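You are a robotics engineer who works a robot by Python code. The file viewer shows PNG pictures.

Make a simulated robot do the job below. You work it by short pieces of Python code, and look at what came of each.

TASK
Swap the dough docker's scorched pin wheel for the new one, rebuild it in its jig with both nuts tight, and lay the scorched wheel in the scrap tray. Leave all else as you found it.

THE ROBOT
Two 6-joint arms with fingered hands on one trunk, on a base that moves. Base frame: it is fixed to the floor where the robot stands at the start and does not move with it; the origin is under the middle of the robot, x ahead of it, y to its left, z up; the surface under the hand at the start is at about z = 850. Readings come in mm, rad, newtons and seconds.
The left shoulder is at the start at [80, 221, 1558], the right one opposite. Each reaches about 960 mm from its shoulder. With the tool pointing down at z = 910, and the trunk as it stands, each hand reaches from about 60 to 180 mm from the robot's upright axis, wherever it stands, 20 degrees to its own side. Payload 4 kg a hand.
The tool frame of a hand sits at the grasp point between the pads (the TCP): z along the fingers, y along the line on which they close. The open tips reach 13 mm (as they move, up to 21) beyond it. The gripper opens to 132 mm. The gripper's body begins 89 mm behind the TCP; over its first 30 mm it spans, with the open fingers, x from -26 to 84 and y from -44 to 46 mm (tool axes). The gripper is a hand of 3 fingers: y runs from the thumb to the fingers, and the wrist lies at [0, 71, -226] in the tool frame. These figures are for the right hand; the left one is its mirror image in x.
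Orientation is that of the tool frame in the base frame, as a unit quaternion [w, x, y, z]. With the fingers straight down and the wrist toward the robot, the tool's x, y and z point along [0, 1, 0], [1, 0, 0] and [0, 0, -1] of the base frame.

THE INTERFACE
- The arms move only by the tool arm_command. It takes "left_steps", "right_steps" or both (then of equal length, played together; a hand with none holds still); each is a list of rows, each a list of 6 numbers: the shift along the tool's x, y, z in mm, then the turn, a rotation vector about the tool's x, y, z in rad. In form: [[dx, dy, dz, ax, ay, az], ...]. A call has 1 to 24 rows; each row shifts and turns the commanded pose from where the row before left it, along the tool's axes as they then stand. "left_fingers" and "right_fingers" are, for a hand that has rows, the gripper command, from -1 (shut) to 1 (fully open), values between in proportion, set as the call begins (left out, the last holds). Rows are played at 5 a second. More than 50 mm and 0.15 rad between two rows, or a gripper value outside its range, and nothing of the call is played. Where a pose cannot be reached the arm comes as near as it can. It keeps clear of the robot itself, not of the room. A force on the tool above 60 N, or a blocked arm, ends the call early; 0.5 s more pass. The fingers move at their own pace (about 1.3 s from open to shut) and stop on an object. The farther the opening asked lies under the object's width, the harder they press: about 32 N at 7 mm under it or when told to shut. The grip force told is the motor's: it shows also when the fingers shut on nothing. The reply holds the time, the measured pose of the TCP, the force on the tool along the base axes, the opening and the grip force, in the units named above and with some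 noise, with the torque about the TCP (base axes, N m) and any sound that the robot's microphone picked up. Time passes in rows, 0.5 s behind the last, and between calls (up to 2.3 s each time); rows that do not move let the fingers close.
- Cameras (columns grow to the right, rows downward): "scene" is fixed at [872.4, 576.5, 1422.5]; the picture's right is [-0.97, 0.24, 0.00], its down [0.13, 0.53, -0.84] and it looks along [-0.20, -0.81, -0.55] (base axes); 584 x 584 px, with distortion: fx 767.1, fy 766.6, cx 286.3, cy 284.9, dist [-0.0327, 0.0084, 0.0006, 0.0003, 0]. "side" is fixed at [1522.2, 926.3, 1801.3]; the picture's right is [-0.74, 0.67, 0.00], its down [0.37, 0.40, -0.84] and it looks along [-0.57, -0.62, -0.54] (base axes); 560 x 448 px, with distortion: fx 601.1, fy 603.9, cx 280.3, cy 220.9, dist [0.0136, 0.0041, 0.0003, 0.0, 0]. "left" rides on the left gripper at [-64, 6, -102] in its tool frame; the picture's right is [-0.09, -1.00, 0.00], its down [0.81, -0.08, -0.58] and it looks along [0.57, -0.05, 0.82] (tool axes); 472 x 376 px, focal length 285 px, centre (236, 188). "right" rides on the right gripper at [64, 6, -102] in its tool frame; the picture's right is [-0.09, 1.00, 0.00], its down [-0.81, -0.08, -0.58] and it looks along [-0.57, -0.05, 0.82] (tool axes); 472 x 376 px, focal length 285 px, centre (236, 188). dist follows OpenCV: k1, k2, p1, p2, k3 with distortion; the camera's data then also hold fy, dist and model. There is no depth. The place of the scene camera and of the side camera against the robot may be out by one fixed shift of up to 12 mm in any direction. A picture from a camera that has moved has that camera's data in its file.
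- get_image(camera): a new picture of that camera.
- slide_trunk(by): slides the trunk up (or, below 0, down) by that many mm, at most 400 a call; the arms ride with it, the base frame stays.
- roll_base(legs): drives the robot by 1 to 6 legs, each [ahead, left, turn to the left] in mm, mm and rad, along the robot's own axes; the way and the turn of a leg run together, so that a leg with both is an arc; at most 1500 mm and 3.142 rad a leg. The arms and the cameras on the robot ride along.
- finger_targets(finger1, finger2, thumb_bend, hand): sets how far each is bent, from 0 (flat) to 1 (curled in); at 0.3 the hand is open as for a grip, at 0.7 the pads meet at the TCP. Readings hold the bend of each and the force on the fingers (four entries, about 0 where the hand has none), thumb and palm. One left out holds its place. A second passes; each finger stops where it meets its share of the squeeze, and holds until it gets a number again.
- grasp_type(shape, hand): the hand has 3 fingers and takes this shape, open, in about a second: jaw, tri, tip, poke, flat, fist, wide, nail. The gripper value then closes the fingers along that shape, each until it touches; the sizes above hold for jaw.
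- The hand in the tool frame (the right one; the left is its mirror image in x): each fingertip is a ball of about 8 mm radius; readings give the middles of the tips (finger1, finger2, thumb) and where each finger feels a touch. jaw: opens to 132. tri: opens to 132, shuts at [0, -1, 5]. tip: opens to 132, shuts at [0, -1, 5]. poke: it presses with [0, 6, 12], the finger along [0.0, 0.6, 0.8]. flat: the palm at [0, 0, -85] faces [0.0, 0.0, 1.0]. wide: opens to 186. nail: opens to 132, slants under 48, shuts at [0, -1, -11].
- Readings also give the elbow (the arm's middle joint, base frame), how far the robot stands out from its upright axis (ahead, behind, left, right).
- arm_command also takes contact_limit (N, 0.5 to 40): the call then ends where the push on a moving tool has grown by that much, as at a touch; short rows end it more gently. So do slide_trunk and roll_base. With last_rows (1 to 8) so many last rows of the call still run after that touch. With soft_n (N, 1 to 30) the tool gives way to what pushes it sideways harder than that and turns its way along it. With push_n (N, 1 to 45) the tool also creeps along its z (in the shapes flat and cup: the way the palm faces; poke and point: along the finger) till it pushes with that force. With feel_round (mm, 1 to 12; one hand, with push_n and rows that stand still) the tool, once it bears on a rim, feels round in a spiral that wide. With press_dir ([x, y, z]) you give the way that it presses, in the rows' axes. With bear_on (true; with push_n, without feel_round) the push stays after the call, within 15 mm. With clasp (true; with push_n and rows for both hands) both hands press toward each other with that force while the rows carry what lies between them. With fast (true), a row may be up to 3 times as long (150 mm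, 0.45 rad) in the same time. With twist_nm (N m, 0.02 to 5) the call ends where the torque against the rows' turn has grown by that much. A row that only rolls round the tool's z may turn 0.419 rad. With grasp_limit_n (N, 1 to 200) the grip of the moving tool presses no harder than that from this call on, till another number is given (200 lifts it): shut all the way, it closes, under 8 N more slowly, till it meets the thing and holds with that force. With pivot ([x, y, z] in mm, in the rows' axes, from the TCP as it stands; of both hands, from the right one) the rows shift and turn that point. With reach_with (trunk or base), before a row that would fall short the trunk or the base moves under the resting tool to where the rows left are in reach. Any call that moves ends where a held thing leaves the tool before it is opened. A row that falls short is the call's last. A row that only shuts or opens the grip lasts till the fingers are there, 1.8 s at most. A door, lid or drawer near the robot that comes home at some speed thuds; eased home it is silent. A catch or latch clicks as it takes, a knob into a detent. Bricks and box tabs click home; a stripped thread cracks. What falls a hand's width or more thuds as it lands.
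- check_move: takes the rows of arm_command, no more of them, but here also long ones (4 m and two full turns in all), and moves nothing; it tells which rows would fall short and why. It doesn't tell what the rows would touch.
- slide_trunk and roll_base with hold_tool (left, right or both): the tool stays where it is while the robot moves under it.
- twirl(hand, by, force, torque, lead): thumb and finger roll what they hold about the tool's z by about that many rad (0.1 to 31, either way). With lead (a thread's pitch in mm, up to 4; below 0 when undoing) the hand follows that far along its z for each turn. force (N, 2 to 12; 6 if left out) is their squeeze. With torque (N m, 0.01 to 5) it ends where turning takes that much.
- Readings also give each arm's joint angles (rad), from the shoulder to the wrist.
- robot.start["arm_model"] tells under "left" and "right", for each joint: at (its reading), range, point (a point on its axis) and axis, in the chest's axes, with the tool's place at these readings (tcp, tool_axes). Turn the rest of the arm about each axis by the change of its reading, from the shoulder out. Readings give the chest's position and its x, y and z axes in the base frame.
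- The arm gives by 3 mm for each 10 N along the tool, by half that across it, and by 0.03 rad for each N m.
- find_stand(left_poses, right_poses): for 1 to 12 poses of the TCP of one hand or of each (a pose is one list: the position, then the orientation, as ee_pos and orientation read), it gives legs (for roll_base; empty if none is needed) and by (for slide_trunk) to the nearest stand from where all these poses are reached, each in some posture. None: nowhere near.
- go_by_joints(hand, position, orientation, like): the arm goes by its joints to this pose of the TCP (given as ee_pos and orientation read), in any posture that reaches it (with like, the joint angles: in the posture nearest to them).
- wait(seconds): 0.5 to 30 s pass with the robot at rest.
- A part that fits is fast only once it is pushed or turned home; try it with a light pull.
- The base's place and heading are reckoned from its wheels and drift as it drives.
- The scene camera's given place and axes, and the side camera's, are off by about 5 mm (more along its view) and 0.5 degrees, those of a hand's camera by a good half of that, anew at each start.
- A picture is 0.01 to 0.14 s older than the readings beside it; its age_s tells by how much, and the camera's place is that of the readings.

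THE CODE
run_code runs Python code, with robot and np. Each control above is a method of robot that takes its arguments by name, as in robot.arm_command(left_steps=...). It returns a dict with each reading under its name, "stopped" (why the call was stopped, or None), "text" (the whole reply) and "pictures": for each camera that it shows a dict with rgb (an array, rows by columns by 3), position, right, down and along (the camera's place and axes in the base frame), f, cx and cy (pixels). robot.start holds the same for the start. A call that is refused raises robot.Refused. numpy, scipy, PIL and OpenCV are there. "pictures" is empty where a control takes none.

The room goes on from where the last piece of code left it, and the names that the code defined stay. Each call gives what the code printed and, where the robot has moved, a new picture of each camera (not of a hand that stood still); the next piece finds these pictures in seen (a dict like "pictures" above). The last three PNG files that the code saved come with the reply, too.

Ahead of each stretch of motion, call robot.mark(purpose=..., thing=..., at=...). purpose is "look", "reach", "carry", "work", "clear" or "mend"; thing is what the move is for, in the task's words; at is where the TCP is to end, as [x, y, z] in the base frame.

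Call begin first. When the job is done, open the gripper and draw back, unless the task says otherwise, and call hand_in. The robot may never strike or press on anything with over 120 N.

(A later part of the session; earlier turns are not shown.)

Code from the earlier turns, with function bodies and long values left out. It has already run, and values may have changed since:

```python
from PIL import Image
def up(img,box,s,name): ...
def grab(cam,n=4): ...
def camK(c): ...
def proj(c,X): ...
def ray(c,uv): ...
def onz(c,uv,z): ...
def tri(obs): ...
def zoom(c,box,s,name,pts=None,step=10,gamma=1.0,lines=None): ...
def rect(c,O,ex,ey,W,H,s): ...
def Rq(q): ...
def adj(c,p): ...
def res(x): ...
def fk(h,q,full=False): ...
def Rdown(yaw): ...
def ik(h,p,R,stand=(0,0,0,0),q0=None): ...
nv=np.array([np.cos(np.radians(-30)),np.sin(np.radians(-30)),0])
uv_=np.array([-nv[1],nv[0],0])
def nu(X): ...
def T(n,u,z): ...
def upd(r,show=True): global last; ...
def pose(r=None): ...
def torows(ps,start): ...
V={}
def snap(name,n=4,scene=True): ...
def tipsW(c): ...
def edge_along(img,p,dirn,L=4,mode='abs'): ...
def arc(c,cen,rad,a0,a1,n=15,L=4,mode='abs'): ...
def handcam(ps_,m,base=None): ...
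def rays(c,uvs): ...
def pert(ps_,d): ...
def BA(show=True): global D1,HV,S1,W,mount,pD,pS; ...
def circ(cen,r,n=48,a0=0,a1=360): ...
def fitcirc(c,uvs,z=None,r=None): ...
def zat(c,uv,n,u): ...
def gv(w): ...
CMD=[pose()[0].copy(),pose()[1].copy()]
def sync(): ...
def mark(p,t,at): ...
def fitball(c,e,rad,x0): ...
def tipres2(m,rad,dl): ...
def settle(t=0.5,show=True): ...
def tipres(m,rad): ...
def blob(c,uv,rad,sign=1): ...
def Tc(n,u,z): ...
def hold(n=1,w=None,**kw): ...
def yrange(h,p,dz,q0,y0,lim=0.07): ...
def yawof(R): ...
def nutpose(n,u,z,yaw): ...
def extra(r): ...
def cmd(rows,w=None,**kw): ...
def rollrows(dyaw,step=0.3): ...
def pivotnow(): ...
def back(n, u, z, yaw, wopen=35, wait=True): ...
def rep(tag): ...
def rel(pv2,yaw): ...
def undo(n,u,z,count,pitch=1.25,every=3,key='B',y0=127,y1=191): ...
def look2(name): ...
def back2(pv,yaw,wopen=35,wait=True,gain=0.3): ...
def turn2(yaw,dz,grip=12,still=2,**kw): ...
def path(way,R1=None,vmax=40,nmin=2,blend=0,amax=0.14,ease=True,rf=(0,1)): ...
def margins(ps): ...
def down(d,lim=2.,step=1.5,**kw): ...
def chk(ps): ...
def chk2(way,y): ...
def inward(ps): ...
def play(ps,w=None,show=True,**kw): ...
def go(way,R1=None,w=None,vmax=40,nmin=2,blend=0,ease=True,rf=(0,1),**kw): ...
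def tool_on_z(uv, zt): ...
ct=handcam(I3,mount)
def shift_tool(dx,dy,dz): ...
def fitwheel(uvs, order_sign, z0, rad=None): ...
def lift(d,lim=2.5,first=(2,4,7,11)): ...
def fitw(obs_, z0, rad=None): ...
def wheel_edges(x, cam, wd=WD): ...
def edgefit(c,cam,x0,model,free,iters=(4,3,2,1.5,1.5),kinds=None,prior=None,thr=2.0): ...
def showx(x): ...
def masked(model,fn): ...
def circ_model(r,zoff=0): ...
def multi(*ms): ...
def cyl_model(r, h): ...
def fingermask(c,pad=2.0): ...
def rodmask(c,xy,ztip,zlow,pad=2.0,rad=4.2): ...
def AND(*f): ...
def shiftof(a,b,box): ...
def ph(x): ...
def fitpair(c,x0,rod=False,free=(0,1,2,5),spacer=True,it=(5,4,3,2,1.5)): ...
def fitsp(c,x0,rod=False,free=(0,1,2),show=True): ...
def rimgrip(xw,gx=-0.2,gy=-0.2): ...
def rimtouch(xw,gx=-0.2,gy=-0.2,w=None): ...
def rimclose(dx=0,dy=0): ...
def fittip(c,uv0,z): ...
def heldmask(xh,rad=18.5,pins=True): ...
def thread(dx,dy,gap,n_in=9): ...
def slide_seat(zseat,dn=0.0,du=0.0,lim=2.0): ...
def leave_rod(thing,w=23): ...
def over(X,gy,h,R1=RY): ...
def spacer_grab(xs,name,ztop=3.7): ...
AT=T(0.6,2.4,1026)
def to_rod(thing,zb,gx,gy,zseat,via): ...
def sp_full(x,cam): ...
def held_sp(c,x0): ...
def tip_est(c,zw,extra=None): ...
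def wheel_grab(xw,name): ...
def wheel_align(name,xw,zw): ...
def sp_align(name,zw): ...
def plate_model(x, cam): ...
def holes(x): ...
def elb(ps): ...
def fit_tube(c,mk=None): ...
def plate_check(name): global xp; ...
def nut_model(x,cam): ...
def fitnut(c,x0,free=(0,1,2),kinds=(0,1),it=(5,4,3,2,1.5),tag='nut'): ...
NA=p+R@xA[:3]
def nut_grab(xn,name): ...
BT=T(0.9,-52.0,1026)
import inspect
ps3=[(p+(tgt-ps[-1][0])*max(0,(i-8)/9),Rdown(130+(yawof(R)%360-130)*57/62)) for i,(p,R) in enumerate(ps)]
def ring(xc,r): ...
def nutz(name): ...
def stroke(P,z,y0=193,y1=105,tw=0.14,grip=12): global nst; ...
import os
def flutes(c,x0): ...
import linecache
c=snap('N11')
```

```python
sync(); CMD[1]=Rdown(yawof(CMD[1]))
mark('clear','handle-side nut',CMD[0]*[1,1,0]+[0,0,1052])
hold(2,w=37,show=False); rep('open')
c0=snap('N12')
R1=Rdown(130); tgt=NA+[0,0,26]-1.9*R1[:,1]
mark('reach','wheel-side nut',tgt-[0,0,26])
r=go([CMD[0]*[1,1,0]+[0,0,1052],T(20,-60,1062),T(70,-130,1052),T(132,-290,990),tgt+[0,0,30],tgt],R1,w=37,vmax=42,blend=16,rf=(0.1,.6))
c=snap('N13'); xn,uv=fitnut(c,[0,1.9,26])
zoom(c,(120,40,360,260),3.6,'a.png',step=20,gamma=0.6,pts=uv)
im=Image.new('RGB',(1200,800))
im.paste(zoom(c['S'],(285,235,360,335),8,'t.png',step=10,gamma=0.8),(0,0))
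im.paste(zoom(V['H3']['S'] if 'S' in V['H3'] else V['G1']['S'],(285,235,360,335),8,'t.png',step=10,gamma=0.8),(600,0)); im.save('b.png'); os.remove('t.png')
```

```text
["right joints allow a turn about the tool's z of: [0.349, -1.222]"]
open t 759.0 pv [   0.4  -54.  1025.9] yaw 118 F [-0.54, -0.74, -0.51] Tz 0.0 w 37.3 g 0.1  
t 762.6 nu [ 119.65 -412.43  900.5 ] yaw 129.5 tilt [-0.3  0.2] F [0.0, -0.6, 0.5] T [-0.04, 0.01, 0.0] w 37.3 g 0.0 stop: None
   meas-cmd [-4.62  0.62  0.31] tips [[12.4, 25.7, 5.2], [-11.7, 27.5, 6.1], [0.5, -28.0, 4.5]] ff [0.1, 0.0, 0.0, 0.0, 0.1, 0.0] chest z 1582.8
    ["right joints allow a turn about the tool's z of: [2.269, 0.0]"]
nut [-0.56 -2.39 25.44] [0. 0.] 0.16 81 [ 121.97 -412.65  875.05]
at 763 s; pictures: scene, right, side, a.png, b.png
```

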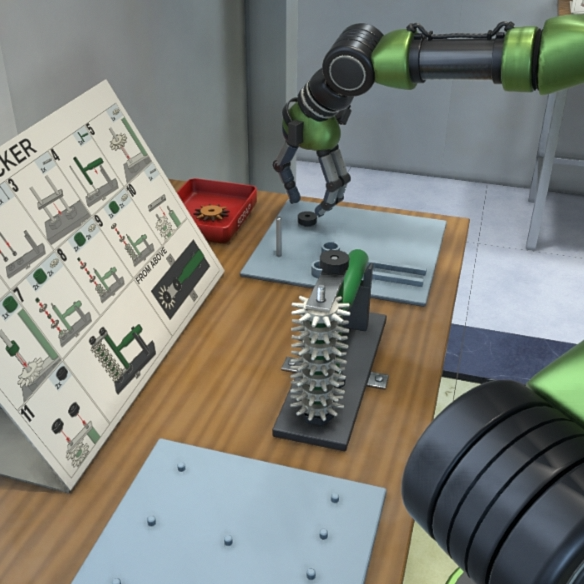

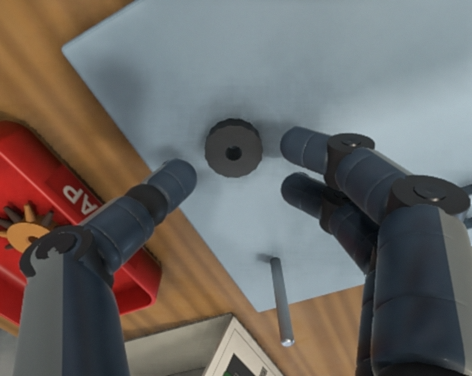

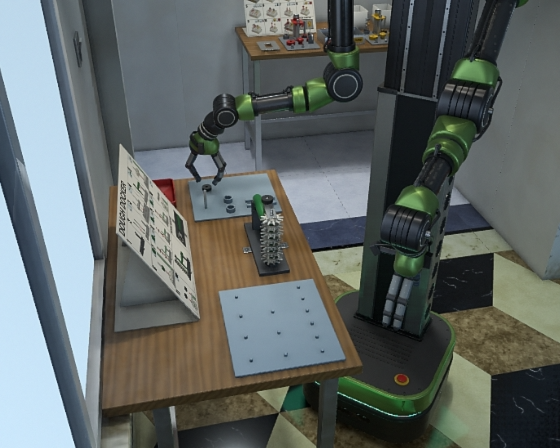

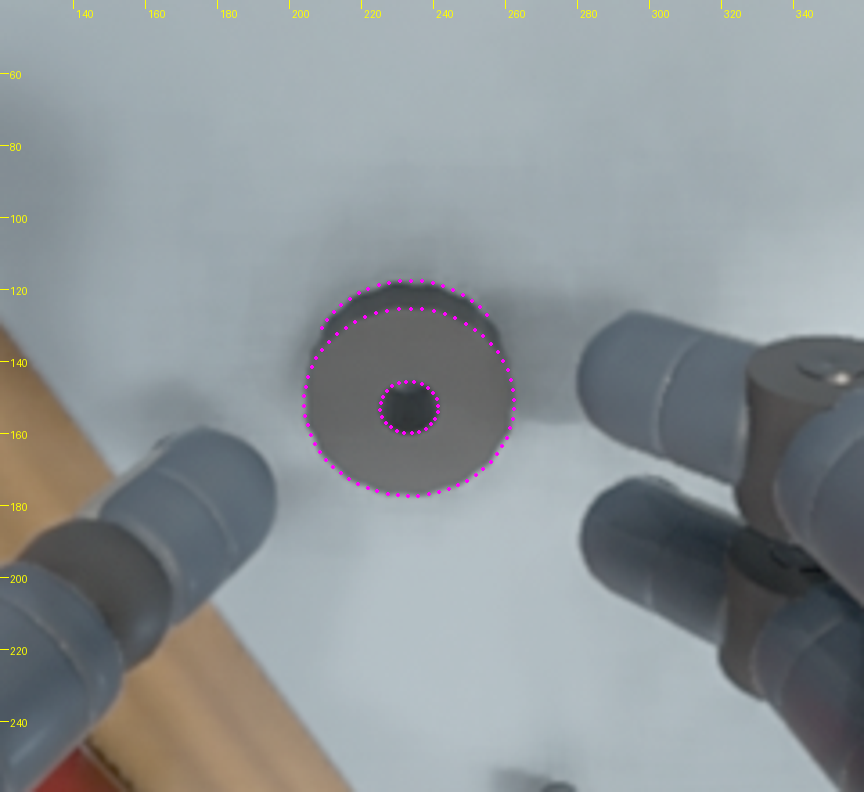

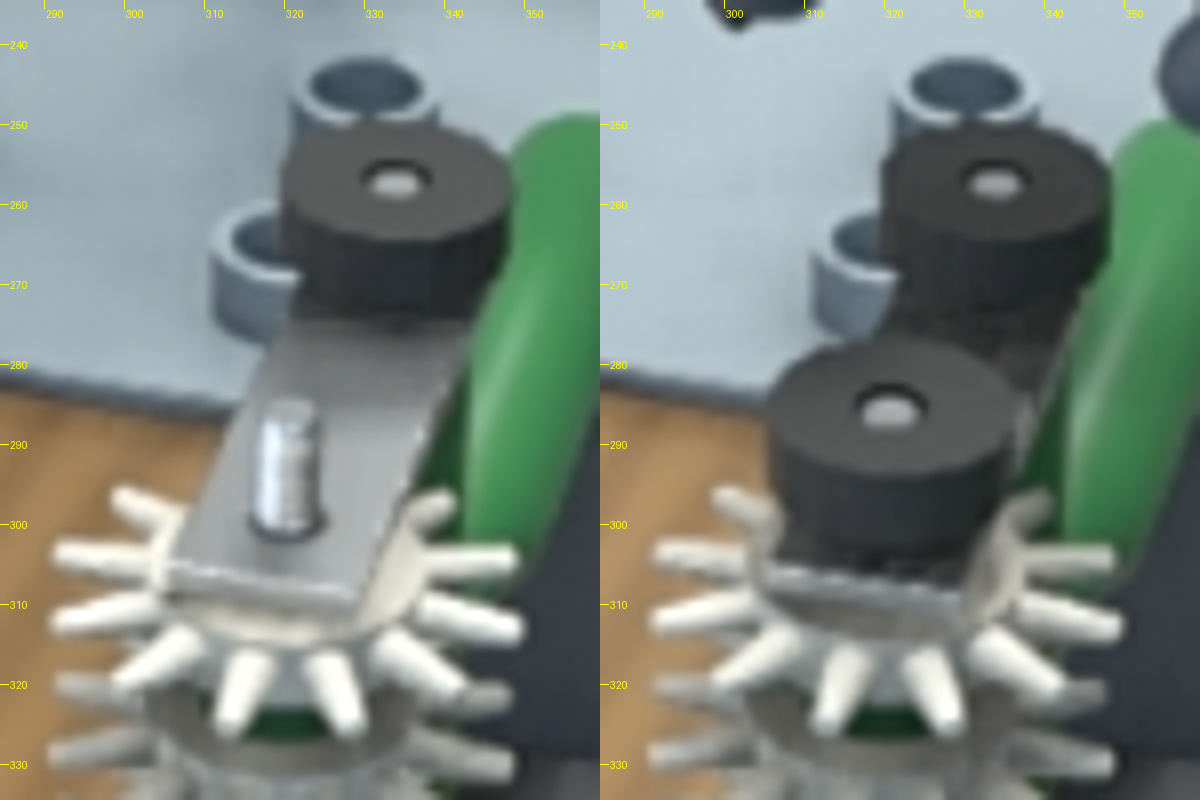

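```python
off0=pose()[0]-CMD[0]
xh=nut_grab(xn,'N14')
off1=pose()[0]-CMD[0]; print(off0,off1)
CMD[0]=CMD[0]+0.5*(off0+off1)
R1=Rdown(187); tgt=AT+[0,0,52]-R1@np.array([xh[0],xh[1],0])
ps=path([CMD[0]+[0,0,45],T(132,-290,995),T(72,-110,1072),tgt+12*nv-14*uv_+[0,0,5],tgt],R1,vmax=34,blend=18,rf=(0.5,1.0)); t=chk(ps+[(tgt-[0,0,48],R1)]); print(len(ps),t,inward(ps),margins(ps).round(2))
print([ (nu(p).round(0),round(yawof(R))) for p,R in ps])
```

```text
t 764.1 nu [ 125.06 -413.81  872.5 ] yaw 129.6 tilt [-0.3  0.1] F [-0.2, 0.1, 0.1] T [0.01, -0.01, 0.01] w 35.8 g 0.0 stop: None
   meas-cmd [-3.46  0.09 -1.95] tips [[11.4, 25.2, 5.1], [-11.5, 25.1, 5.3], [-0.8, -26.8, 3.4]] ff [0.0, 0.0, 0.0, 0.1, 0.0, 0.0] chest z 1582.8
    ["right joints allow a turn about the tool's z of: [5.934, 0.0]"]
nut [ 0.    1.79 -0.9 ] [0. 0.] 0.16 80 [ 123.39 -413.19  873.41]
t 765.5 nu [ 125.04 -414.17  872.5 ] yaw 129.6 tilt [-0.3  0.1] F [-0.9, 0.1, 0.9] T [0.01, 0.0, 0.01] w 21.2 g 12.0 stop: None
   meas-cmd [-3.54 -0.25 -2.15] tips [[12.1, 17.0, 5.6], [-12.6, 18.2, 4.3], [0.5, -19.8, 3.7]] ff [7.3, 6.2, 0.0, 0.0, 12.7, 0.0] chest z 1582.8
    ["right joints allow a turn about the tool's z of: [5.934, 0.0]"]
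[[9.5, 13.5, 6.6], [-9.3, 12.3, 4.6], [-0.2, -13.3, 4.6]]
nut [ 1.2   1.42 -3.58] [0. 0.] 0.14 56 [ 123.3  -414.81  876.09]
[-3.69  2.84  0.31] [-3.19  1.55 -2.15]
21 every row is in reach [26. 29. 32. 32. 31. 27. 22. 16. 12.  9.  5.  3.  1. -0. -0.  1.  2.  4.
  5.  6.  7.] [0.21 0.19 0.2  0.26 0.34 0.41 0.48 0.54 0.61 0.62 0.6  0.57 0.56 0.55
 0.54 0.51 0.48 0.43 0.37 0.31 0.24]
[(array([ 124., -414.,  886.]), 130), (array([ 124., -414.,  902.]), 130), (array([ 125., -409.,  919.]), 130), (array([ 126., -392.,  932.]), 130), (array([ 127., -370.,  946.]), 130), (array([ 129., -347.,  960.]), 130), (array([ 130., -322.,  976.]), 130), (array([ 131., -295.,  992.]), 130), (array([ 124., -267., 1005.]), 130), (array([ 115., -238., 1017.]), 130), (array([ 105., -210., 1029.]), 133), (array([  96., -181., 1042.]), 138), (array([  86., -153., 1054.]), 144), (array([  77., -125., 1065.]), 149), (array([  66., -100., 1073.]), 154), (array([  52.,  -76., 1076.]), 160), (array([  39.,  -54., 1078.]), 165), (array([  28.,  -35., 1080.]), 171), (array([  18.,  -18., 1082.]), 176), (array([   8.,   -5., 1081.]), 182), (array([   1.,    4., 1078.]), 187)]
at 766 s; pictures: scene, right, side, c.png
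```

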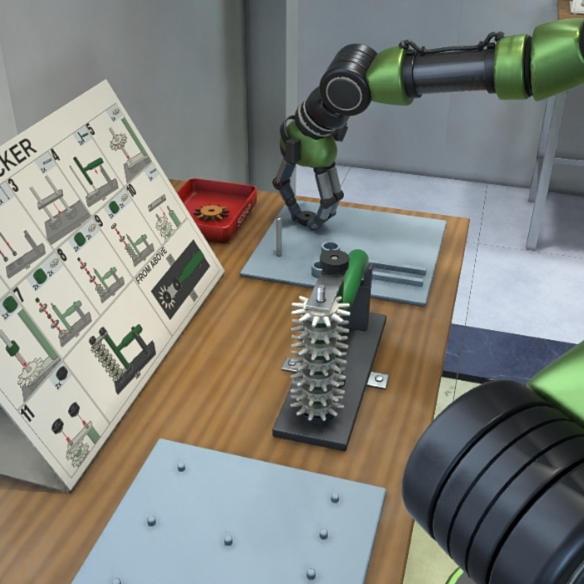

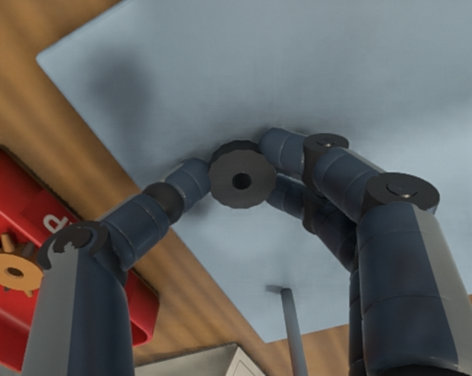

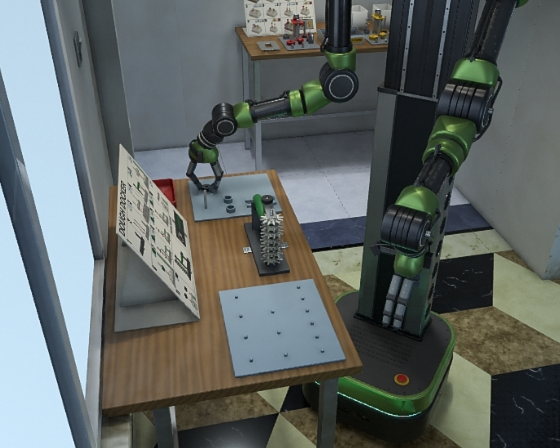

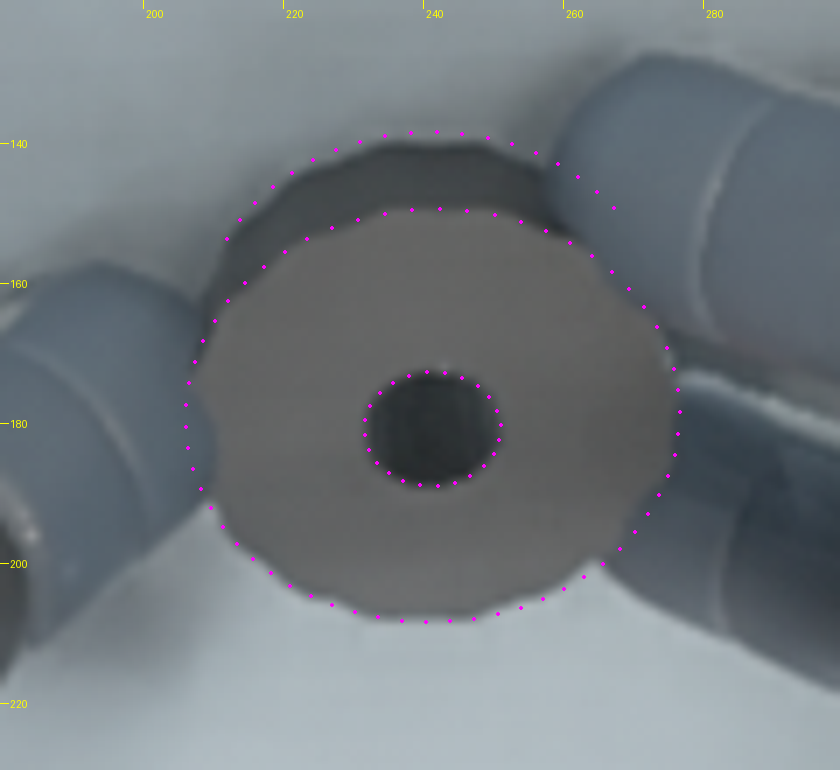

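```python
c=snap('N15',n=8)
for k in ['N15','N14','N1','N2','R81g']:
    x,uv=fitnut(V[k],[0,1.7,-1.5],free=(0,1,2,3,4),kinds=(0,1,2),tag=k)
    x,uv=fitnut(V[k],[0,1.7,-1.5],free=(0,1,2,3,4),kinds=(0,1),tag=k+' top only')
x,uv=fitnut(c,[0,1.7,-1.5],free=(0,1,2,3,4),kinds=(0,1,2))
zoom(c,(180,120,300,230),7,'a.png',step=20,gamma=0.6,pts=uv)
zoom(V['N14'],(180,120,300,230),7,'b.png',step=20,gamma=0.6)
zoom(c['S'],(275,185,345,245),12,'c.png',gamma=0.7)
```

```text
N15 [-0.12  1.35 -1.52] [ 2.4 -1.9] 0.18 69 [ 123.82 -413.59  874.03]
N15 top only [ 0.83  1.43 -2.97] [ 2.  -0.4] 0.12 54 [ 123.42 -414.46  875.48]
N14 [-0.43  1.77 -0.24] [ 0.6 -0.7] 0.17 99 [ 123.55 -412.79  872.75]
N14 top only [ 0.05  1.8  -0.97] [0.4 0.1] 0.15 80 [ 123.36 -413.23  873.48]
N1 [-1.23  1.76 -0.43] [1.  0.5] 0.17 70 [   0.71  -52.   1077.54]
N1 top only [-1.07  1.79 -0.68] [0.7 0.6] 0.16 55 [   0.78  -52.16 1077.79]
N2 [-0.54  1.57 -1.2 ] [0.3 0.4] 0.18 69 [   0.29  -52.55 1032.51]
N2 top only [-0.21  1.56 -1.71] [0.1 0.9] 0.16 56 [   0.51  -52.81 1033.01]
R81g [-0.58  2.09 -1.09] [ 1.9 -0.2] 0.18 70 [ 117.52 -368.55  875.1 ]
R81g top only [ 0.22  2.15 -2.3 ] [1.7 1. ] 0.17 55 [ 117.2  -369.29  876.31]
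nut [-0.12  1.35 -1.52] [ 2.4 -1.9] 0.18 69 [ 123.82 -413.59  874.03]
at 766 s; pictures: a.png, b.png, c.png
```

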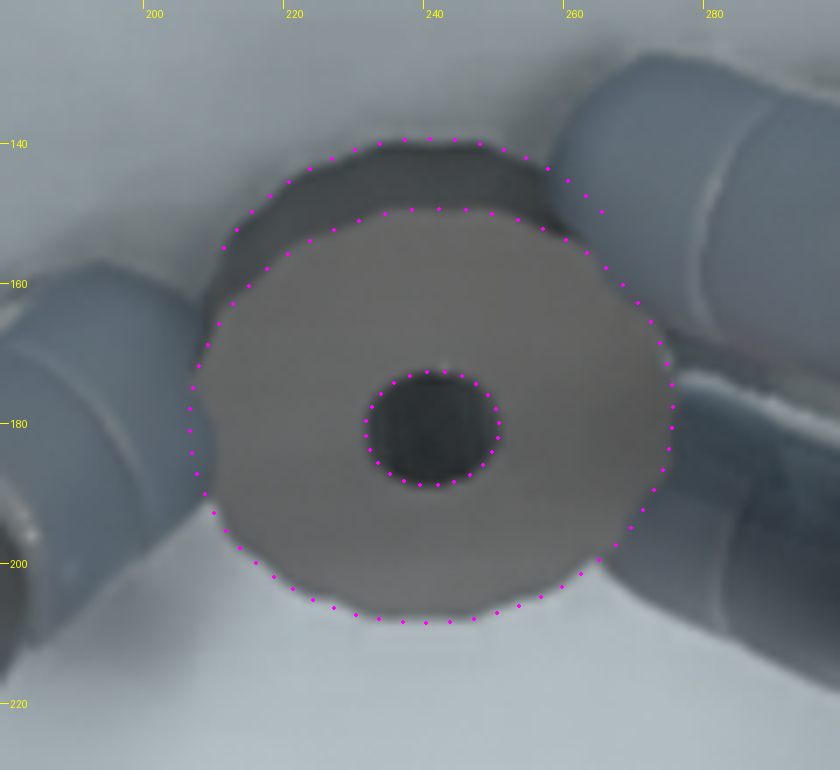

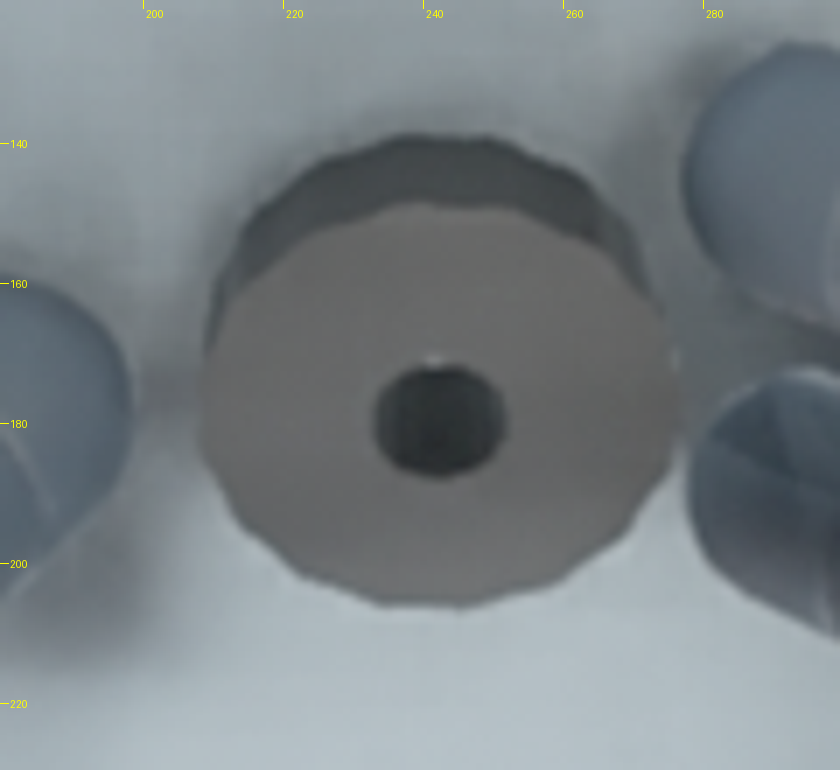

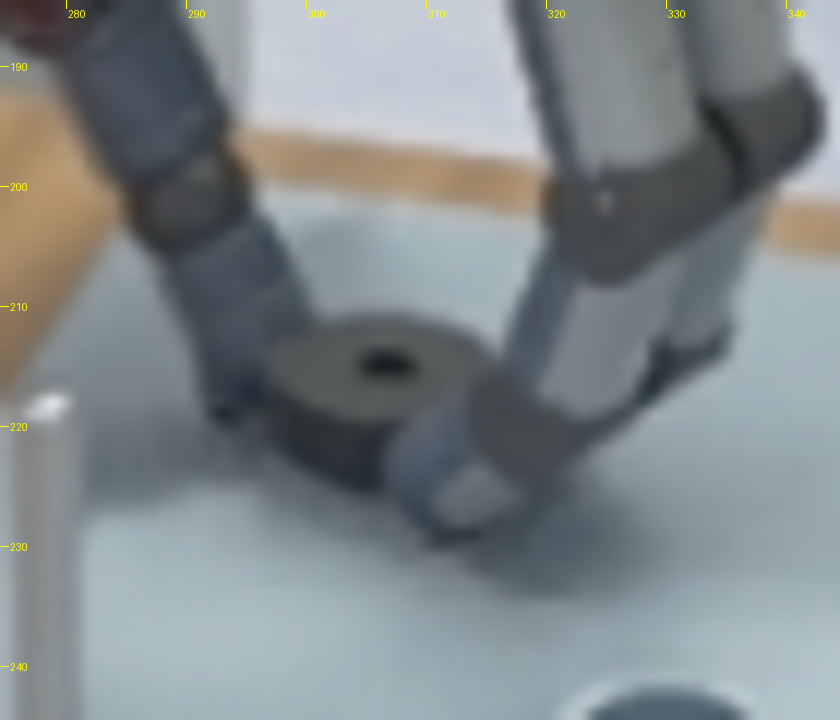

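```python
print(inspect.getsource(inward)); print(inward(ps3))
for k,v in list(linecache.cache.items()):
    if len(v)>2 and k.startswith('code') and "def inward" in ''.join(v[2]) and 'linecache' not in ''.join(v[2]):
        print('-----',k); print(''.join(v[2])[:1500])
```

```text
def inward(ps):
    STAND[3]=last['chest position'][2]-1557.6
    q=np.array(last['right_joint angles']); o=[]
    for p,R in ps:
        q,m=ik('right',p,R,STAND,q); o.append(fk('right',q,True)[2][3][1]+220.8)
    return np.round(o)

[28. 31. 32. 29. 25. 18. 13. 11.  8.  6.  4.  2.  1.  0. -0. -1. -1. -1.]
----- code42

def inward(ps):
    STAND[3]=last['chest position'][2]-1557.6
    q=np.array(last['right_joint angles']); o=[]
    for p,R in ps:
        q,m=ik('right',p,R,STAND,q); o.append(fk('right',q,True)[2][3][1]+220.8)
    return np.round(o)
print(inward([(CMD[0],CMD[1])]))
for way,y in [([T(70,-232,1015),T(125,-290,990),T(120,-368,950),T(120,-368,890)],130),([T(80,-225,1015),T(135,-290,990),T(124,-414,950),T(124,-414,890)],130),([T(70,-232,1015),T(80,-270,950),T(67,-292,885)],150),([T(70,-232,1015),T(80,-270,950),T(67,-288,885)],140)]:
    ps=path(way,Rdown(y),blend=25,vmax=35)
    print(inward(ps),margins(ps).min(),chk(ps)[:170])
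at 766 s; pictures: none, as the robot has not moved
```

```python
xh=np.array([-0.4,1.4,-1.3,0,0,0])
R1=Rdown(187); tgt=AT+[0,0,52]-R1@np.array([xh[0],xh[1],0])
ps=path([CMD[0]+[0,0,48],T(132,-290,995),T(72,-110,1072),tgt+12*nv-14*uv_+[0,0,5],tgt],R1,vmax=34,blend=18,rf=(0.5,1.0)); t=chk(ps); assert t.startswith('every row'),t
mark('carry','wheel-side nut',AT+[0,0,6])
r=play(ps)
c=snap('N16',n=8)
x,uv=fitnut(c,xh[:3]); x2,uv2=fitnut(c,xh[:3],free=(0,1,2,3,4),kinds=(0,1,2))
p,R=c['pose']; print('expected tip',R.T@(AT-p))
xt,med,n,uvb=edgefit(c,ct,[*(R.T@(AT-p)),0,0,0],circ_model(3),[0,1],iters=(3,2,1.5,1.2)); print(xt[:3],med,n)
zoom(c,(140,40,340,240),4,'a.png',step=20,gamma=0.7)
im=Image.new('RGB',(1320,600))
im.paste(zoom(c,(215,100,270,150),12,'t.png',step=5),(0,0))
im.paste(zoom(c,(215,100,270,150),12,'t.png',step=5,pts=np.r_[ring(xt,3),ring(xt[:3]+[0,0,1],4),ring(xt[:3]+[0,0,14],4)]),(660,0)); im.save('b.png')
zoom(c['S'],(280,210,370,320),8,'c.png',pts=proj(c['S'],np.array([AT,AT+[0,0,p[2]-1026+1]]))); os.remove('t.png')
```

```text
t 770.3 nu [   5.39    4.27 1080.  ] yaw -173.7 tilt [-0.2  0.4] F [0.6, 0.5, 1.0] T [-0.01, -0.07, 0.01] w 21.4 g 11.7 stop: None
   meas-cmd [3.43 1.34 2.  ] tips [[11.8, 17.0, 5.1], [-12.6, 18.2, 4.3], [0.5, -19.8, 3.7]] ff [7.3, 6.1, 0.1, 0.1, 12.7, 0.0] chest z 1582.3
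    ["right joints allow a turn about the tool's z of: [1.222, -0.175]"]
nut [-0.46  1.06 -1.58] [0. 0.] 0.14 55 [   4.27    4.   1081.58]
nut [-0.48  1.08 -1.6 ] [1.  0.5] 0.17 69 [   4.24    4.   1081.6 ]
expected tip [-0.96  5.06 54.  ]
[-0.37  4.77 54.  ] 0.16184322097302858 59
at 770 s; pictures: scene, right, side, a.png, b.png, c.png
```

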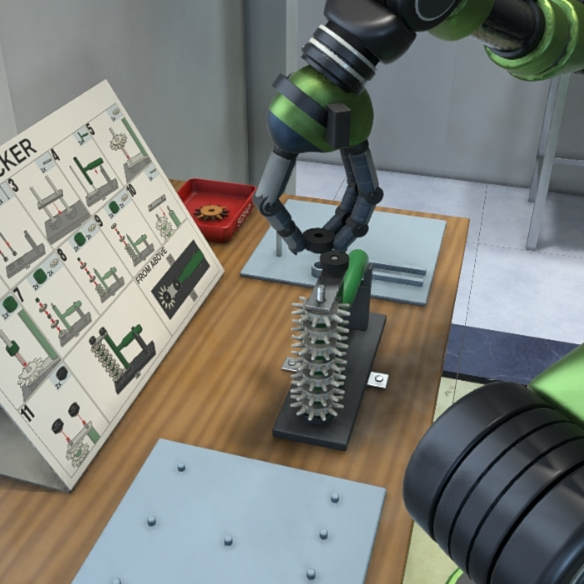

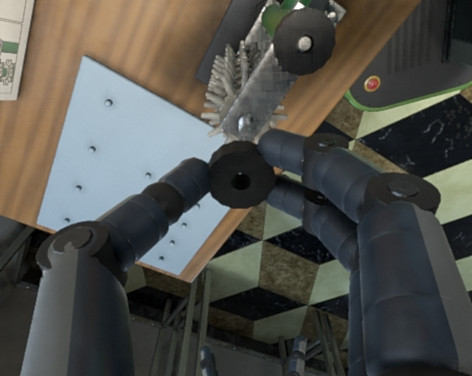

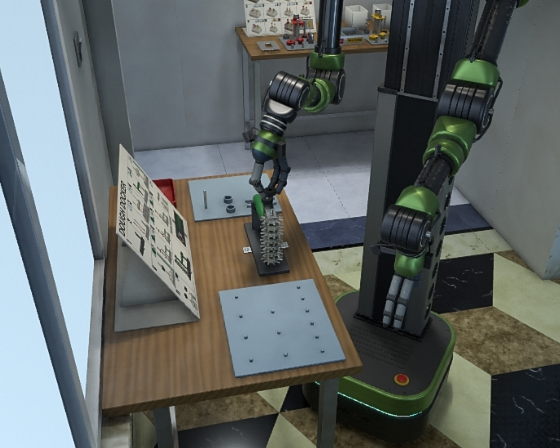

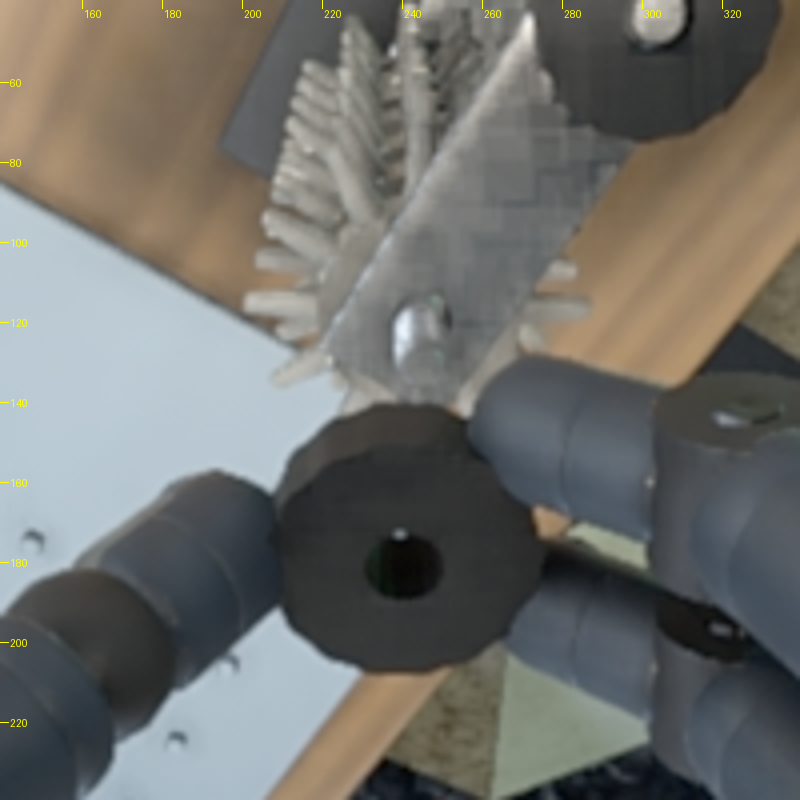

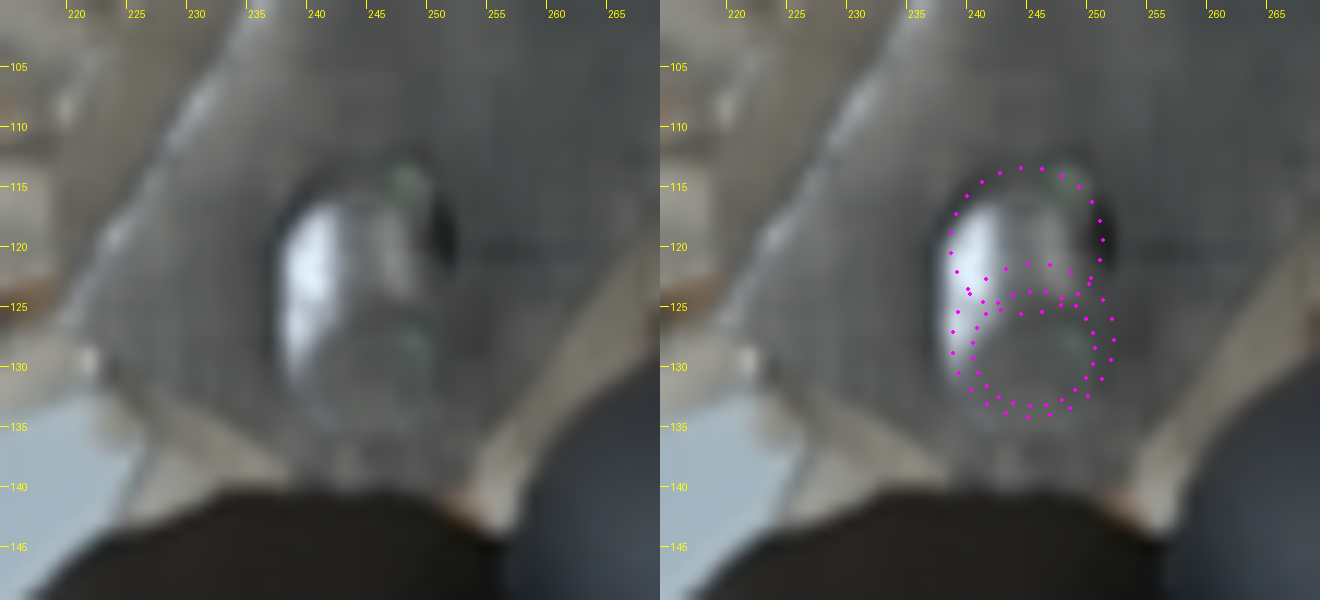

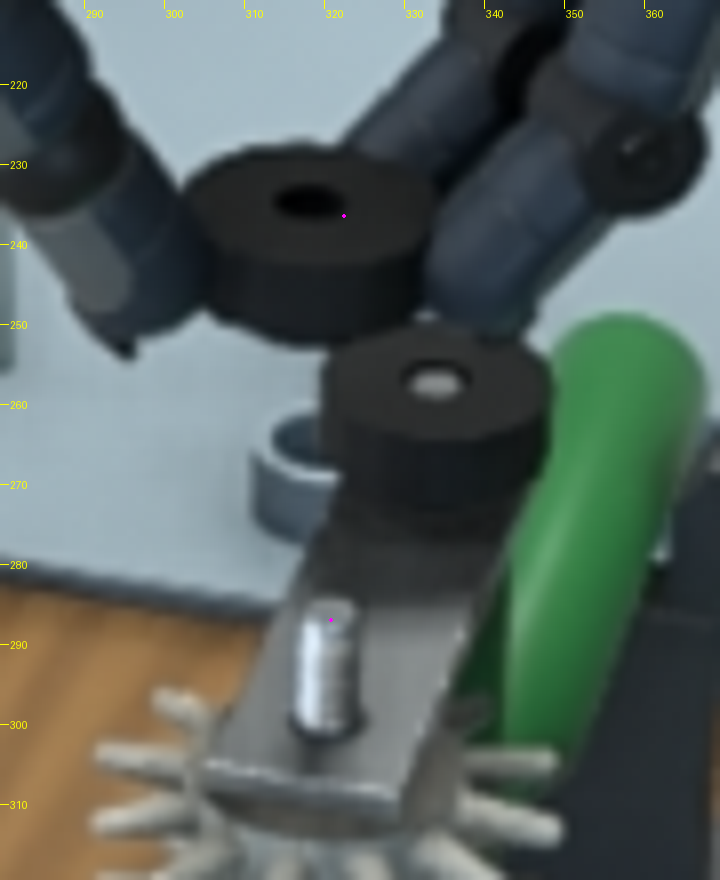

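```python
def nutB_in(c,x0):
    x,med,n,uv=edgefit(c,ct,np.r_[x0,0,0,0],masked(nut_model,fingermask(c)),[0,1],iters=(5,4,3,2,1.5),kinds=[0],thr=1.0); return x[:3],med,n,uv
p,R=c['pose']; b0,med,n,uvb=nutB_in(c,R.T@(BT+[0,0,1.5]-p)); dAB=np.array([-0.6,4.5,54.0])-b0; print(b0,med,n,dAB)
p1=shift_tool(-0.2,3.2,0)
r=play([(CMD[0]+(p1-CMD[0])*f-[0,0,z],CMD[1]) for f,z in [(0.3,4),(0.7,13),(1,23),(1,30),(1,33.5)]])
c=snap('N17',n=8); x,uv=fitnut(c,x[:3])
p,R=c['pose']; b1,med,n,uvb=nutB_in(c,R.T@(BT+[0,0,1.5]-p)); print(b1,med,n,'tip in tool',b1+dAB)
zoom(c,(160,20,380,240),4,'a.png',step=20,gamma=0.7,pts=np.r_[uv,uvb])
zoom(c['S'],(290,240,360,320),12,'c.png',pts=proj(c['S'],np.array([AT,AT+[0,0,p[2]-1026+1.5]])),gamma=0.7)
print(proj(c['S'],np.array([AT,AT+[0,0,p[2]-1026+1.5]])))
```

```text
[42.46 36.54 52.13] 0.21135900886475895 57 [-43.06 -32.04   1.87]
t 771.6 nu [   2.34    0.54 1046.7 ] yaw -173.7 tilt [-0.3  0.4] F [0.0, -0.2, -0.2] T [0.04, -0.02, 0.01] w 21.4 g 12.1 stop: None
   meas-cmd [ 3.06 -0.61  2.2 ] tips [[11.8, 17.0, 5.1], [-12.6, 18.2, 4.3], [0.5, -19.8, 3.7]] ff [7.3, 6.1, 0.0, 0.1, 12.6, 0.1] chest z 1582.3
    ["right joints allow a turn about the tool's z of: [1.396, -0.175]"]
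nut [-0.74  0.87 -1.12] [0. 0.] 0.15 55 [   1.21    0.62 1047.82]
[42.84 33.42 18.83] 0.2118595807708586 56 tip in tool [-0.22  1.38 20.7 ]
[[320.84 287.  ]
 [321.48 267.1 ]]
at 772 s; pictures: scene, right, side, a.png, c.png
```

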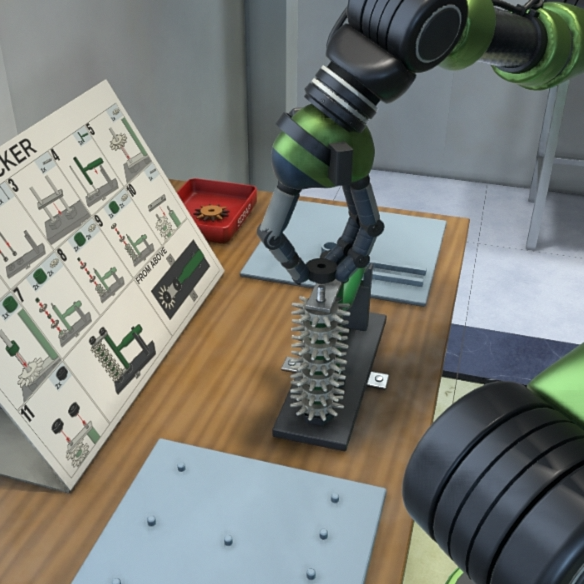

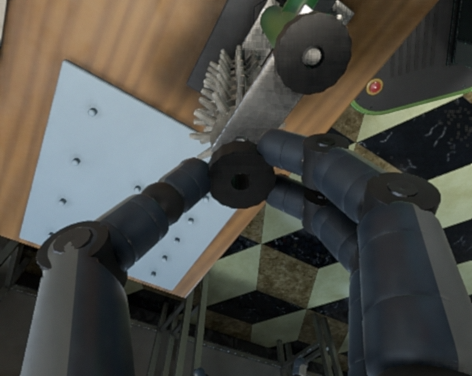

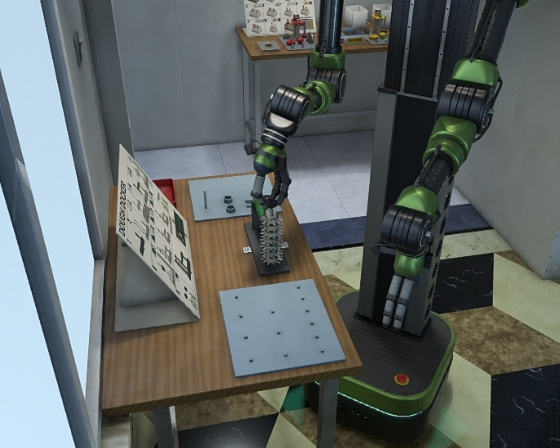

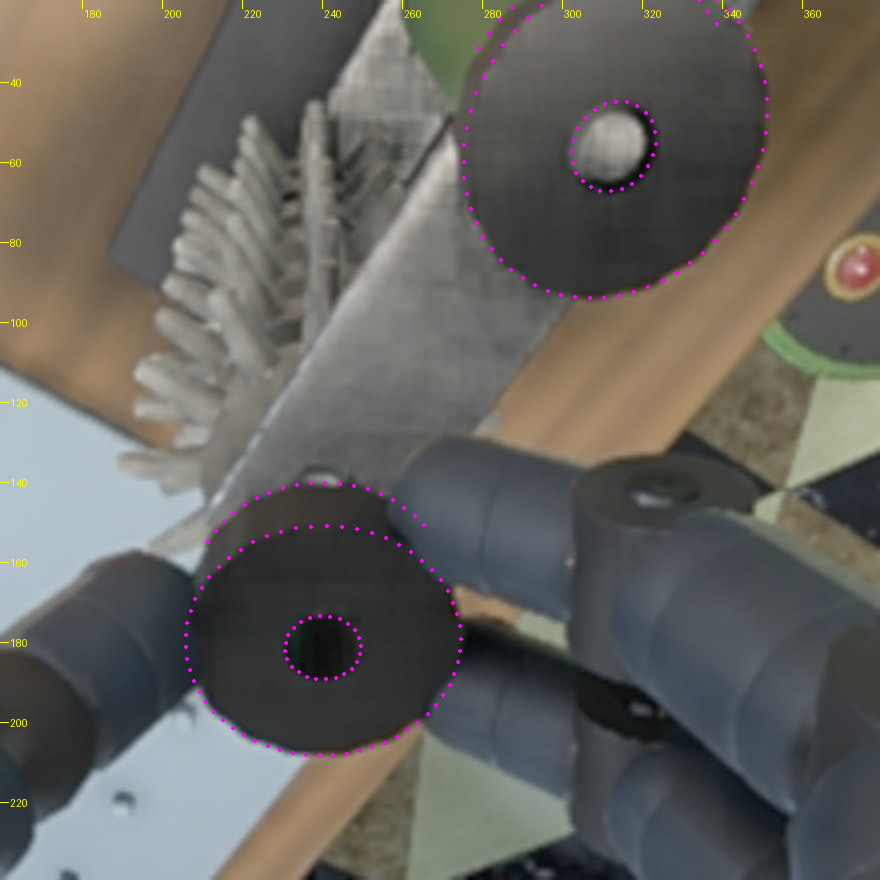

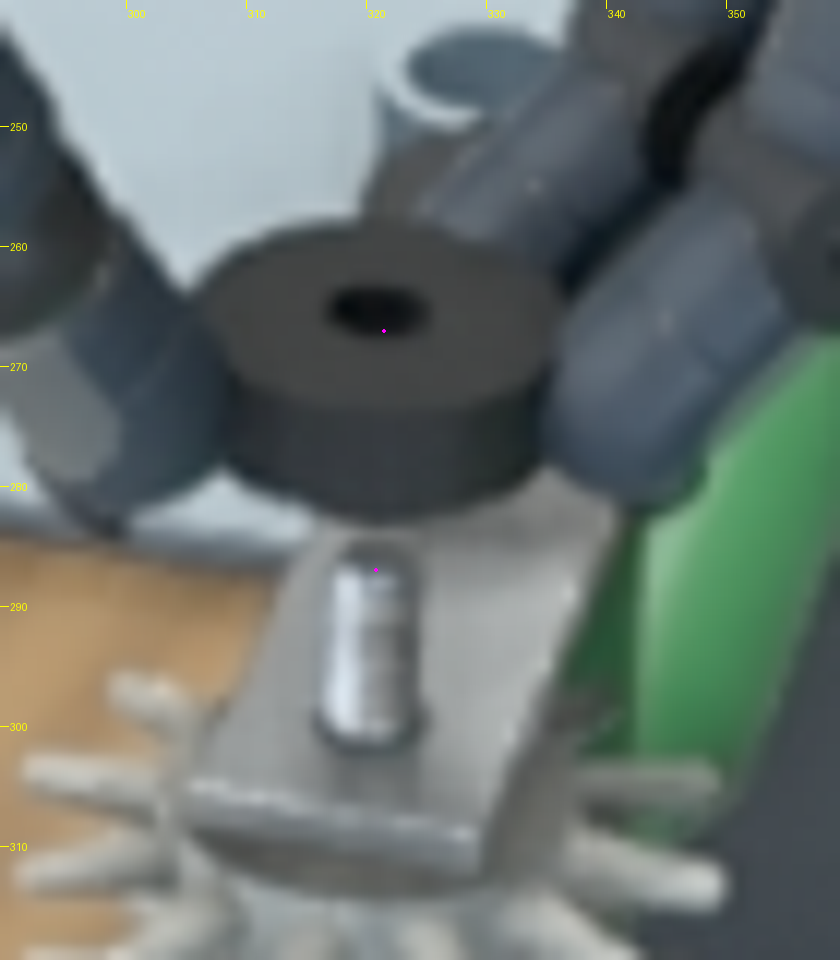

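```python
p1=shift_tool(0.2,0.3,0)
zs=[1.5,3.5,5,6.5,8,9.5,11,12.5,13.7,14.7,15.5,16.2,16.9,17.6,18.3]
r=play([(p1-[0,0,z],CMD[1]) for z in zs],contact_limit=2.0)
c=snap('N18',n=6); x,uv=fitnut(c,x[:3]); x2,uv2=fitnut(c,x[:3],free=(0,1,2,3,4),kinds=(0,1,2))
p,R=c['pose']; b1,med,n,uvb=nutB_in(c,R.T@(BT+[0,0,1.5]-p)); print(b1,med,n,'tip in tool',b1+dAB)
zoom(c['S'],(290,240,360,320),12,'c.png',gamma=0.7)
```

```text
t 775.1 nu [   2.17    1.83 1030.3 ] yaw -173.7 tilt [-0.3  0.4] F [0.3, 0.2, 0.9] T [0.01, 0.04, 0.01] w 21.7 g 12.0 stop: stopped in row 15 (right hand): the force on the tool changed by as much as was asked; the commanded pose now lies on the row's line, as far along as the tool got
   meas-cmd [0. 0. 0.] tips [[11.7, 16.2, 4.7], [-12.6, 18.2, 4.3], [0.5, -19.8, 3.7]] ff [7.5, 6.5, 0.0, 0.0, 13.1, 0.0] chest z 1582.2
    ["right joints allow a turn about the tool's z of: [1.396, -0.175]", "stopped in row 15 (right hand): the force on the tool changed by as much as was asked; the commanded pose now lies on the row's line, as far along as the tool got"]
nut [-0.62  0.67 -1.43] [0. 0.] 0.18 55 [   1.28    1.93 1031.73]
nut [-0.46  0.7  -1.76] [-0.1  0.6] 0.18 69 [   1.35    1.78 1032.06]
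[43.33 32.67  2.42] 0.24846899600174133 56 tip in tool [0.27 0.63 4.29]
at 775 s; pictures: scene, right, side, c.png
```

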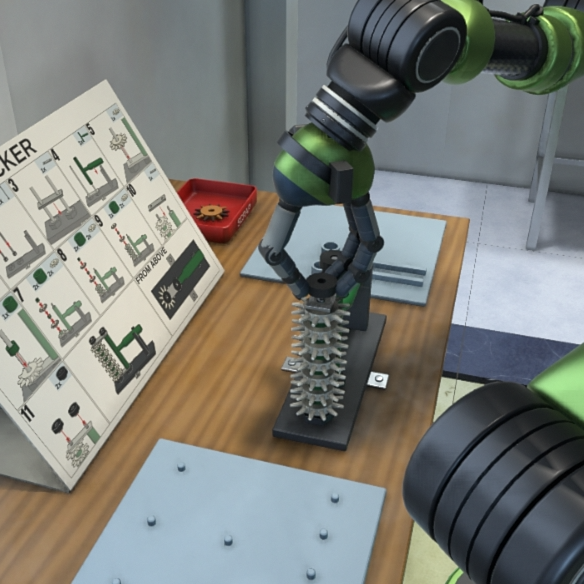

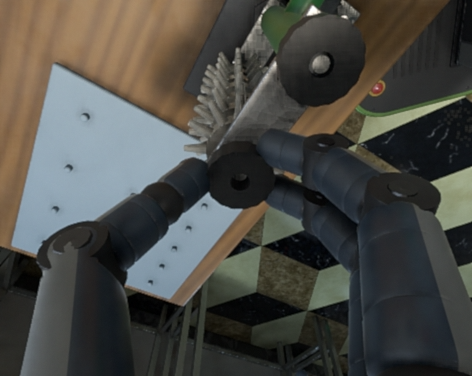

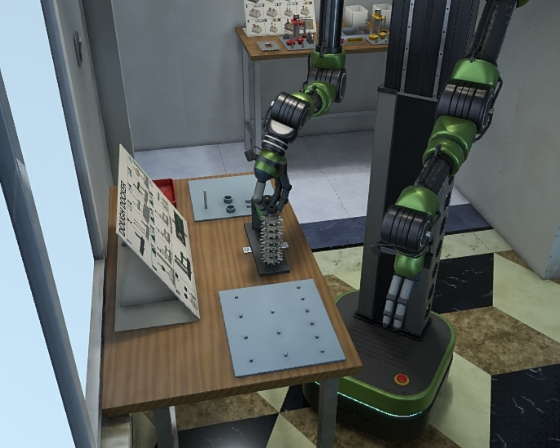

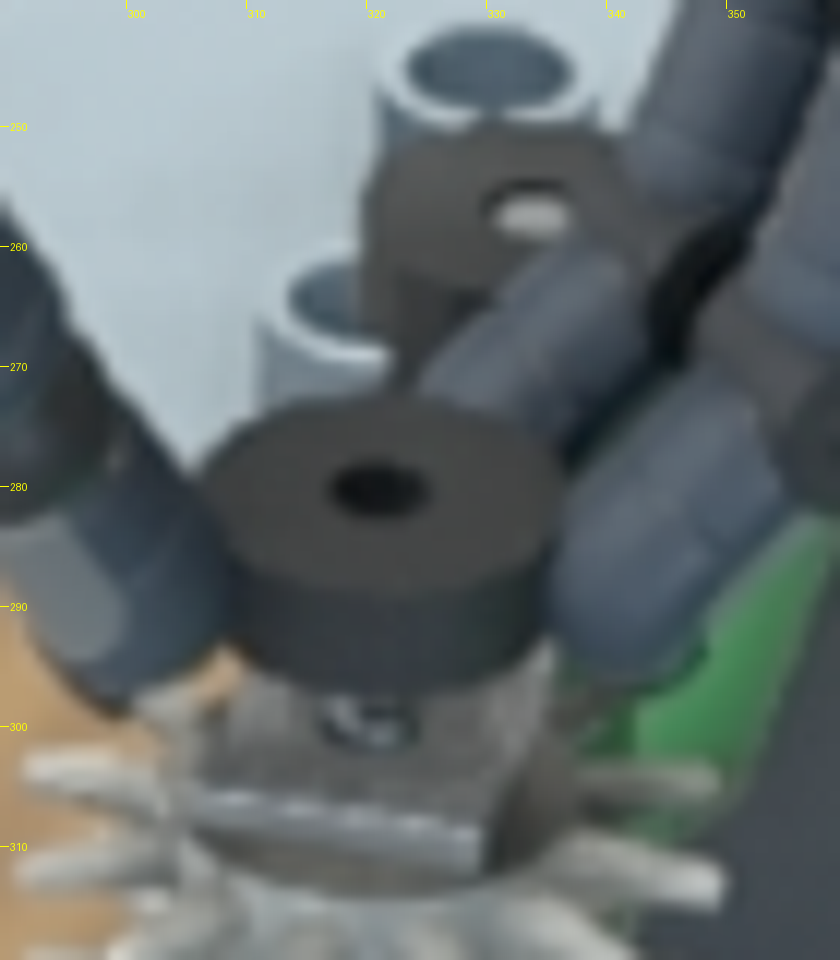

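```python
mark('work','wheel-side nut',T(0.6,2.2,1027))
y0=yawof(pose()[1])%360
ST={'pv':pivotnow(),'yaw':y0}; print(ST)
r=cmd(rollrows(110-y0,0.25),None,pivot=[-0.3,0.9,0],push_n=2.5); ST['yaw']=110.; rep('start')
ST['pv']=0.5*(pivotnow()+ST['pv']); nst=1
PA=np.array([1.0,2.0])
back2((*PA,1031.0),190); rep('back')
c=snap('N19'); x,uv=fitnut(c,[0,1.7,-0.8])
zoom(c,(160,20,380,240),4,'a.png',step=20,gamma=0.7)
zoom(c['S'],(290,240,360,320),12,'c.png',gamma=0.7)
```

```text
{'pv': array([   0.85,    0.86, 1030.3 ]), 'yaw': np.float64(186.32358788358746)}
start t 777.0 pv [   0.7    2.2 1029.9] yaw 110 F [-1.1, 0.8, 2.2] Tz 0.02 w 21.6 g 12.5  
back t 779.8 pv [   1.6    1.2 1028.8] yaw 190 F [0.0, -0.2, -0.1] Tz -0.02 w 34.6 g 0.0  
nut [-0.18  1.4  -1.83] [0. 0.] 0.16 79 [   1.69    1.46 1030.63]
at 780 s; pictures: scene, right, side, a.png, c.png
```

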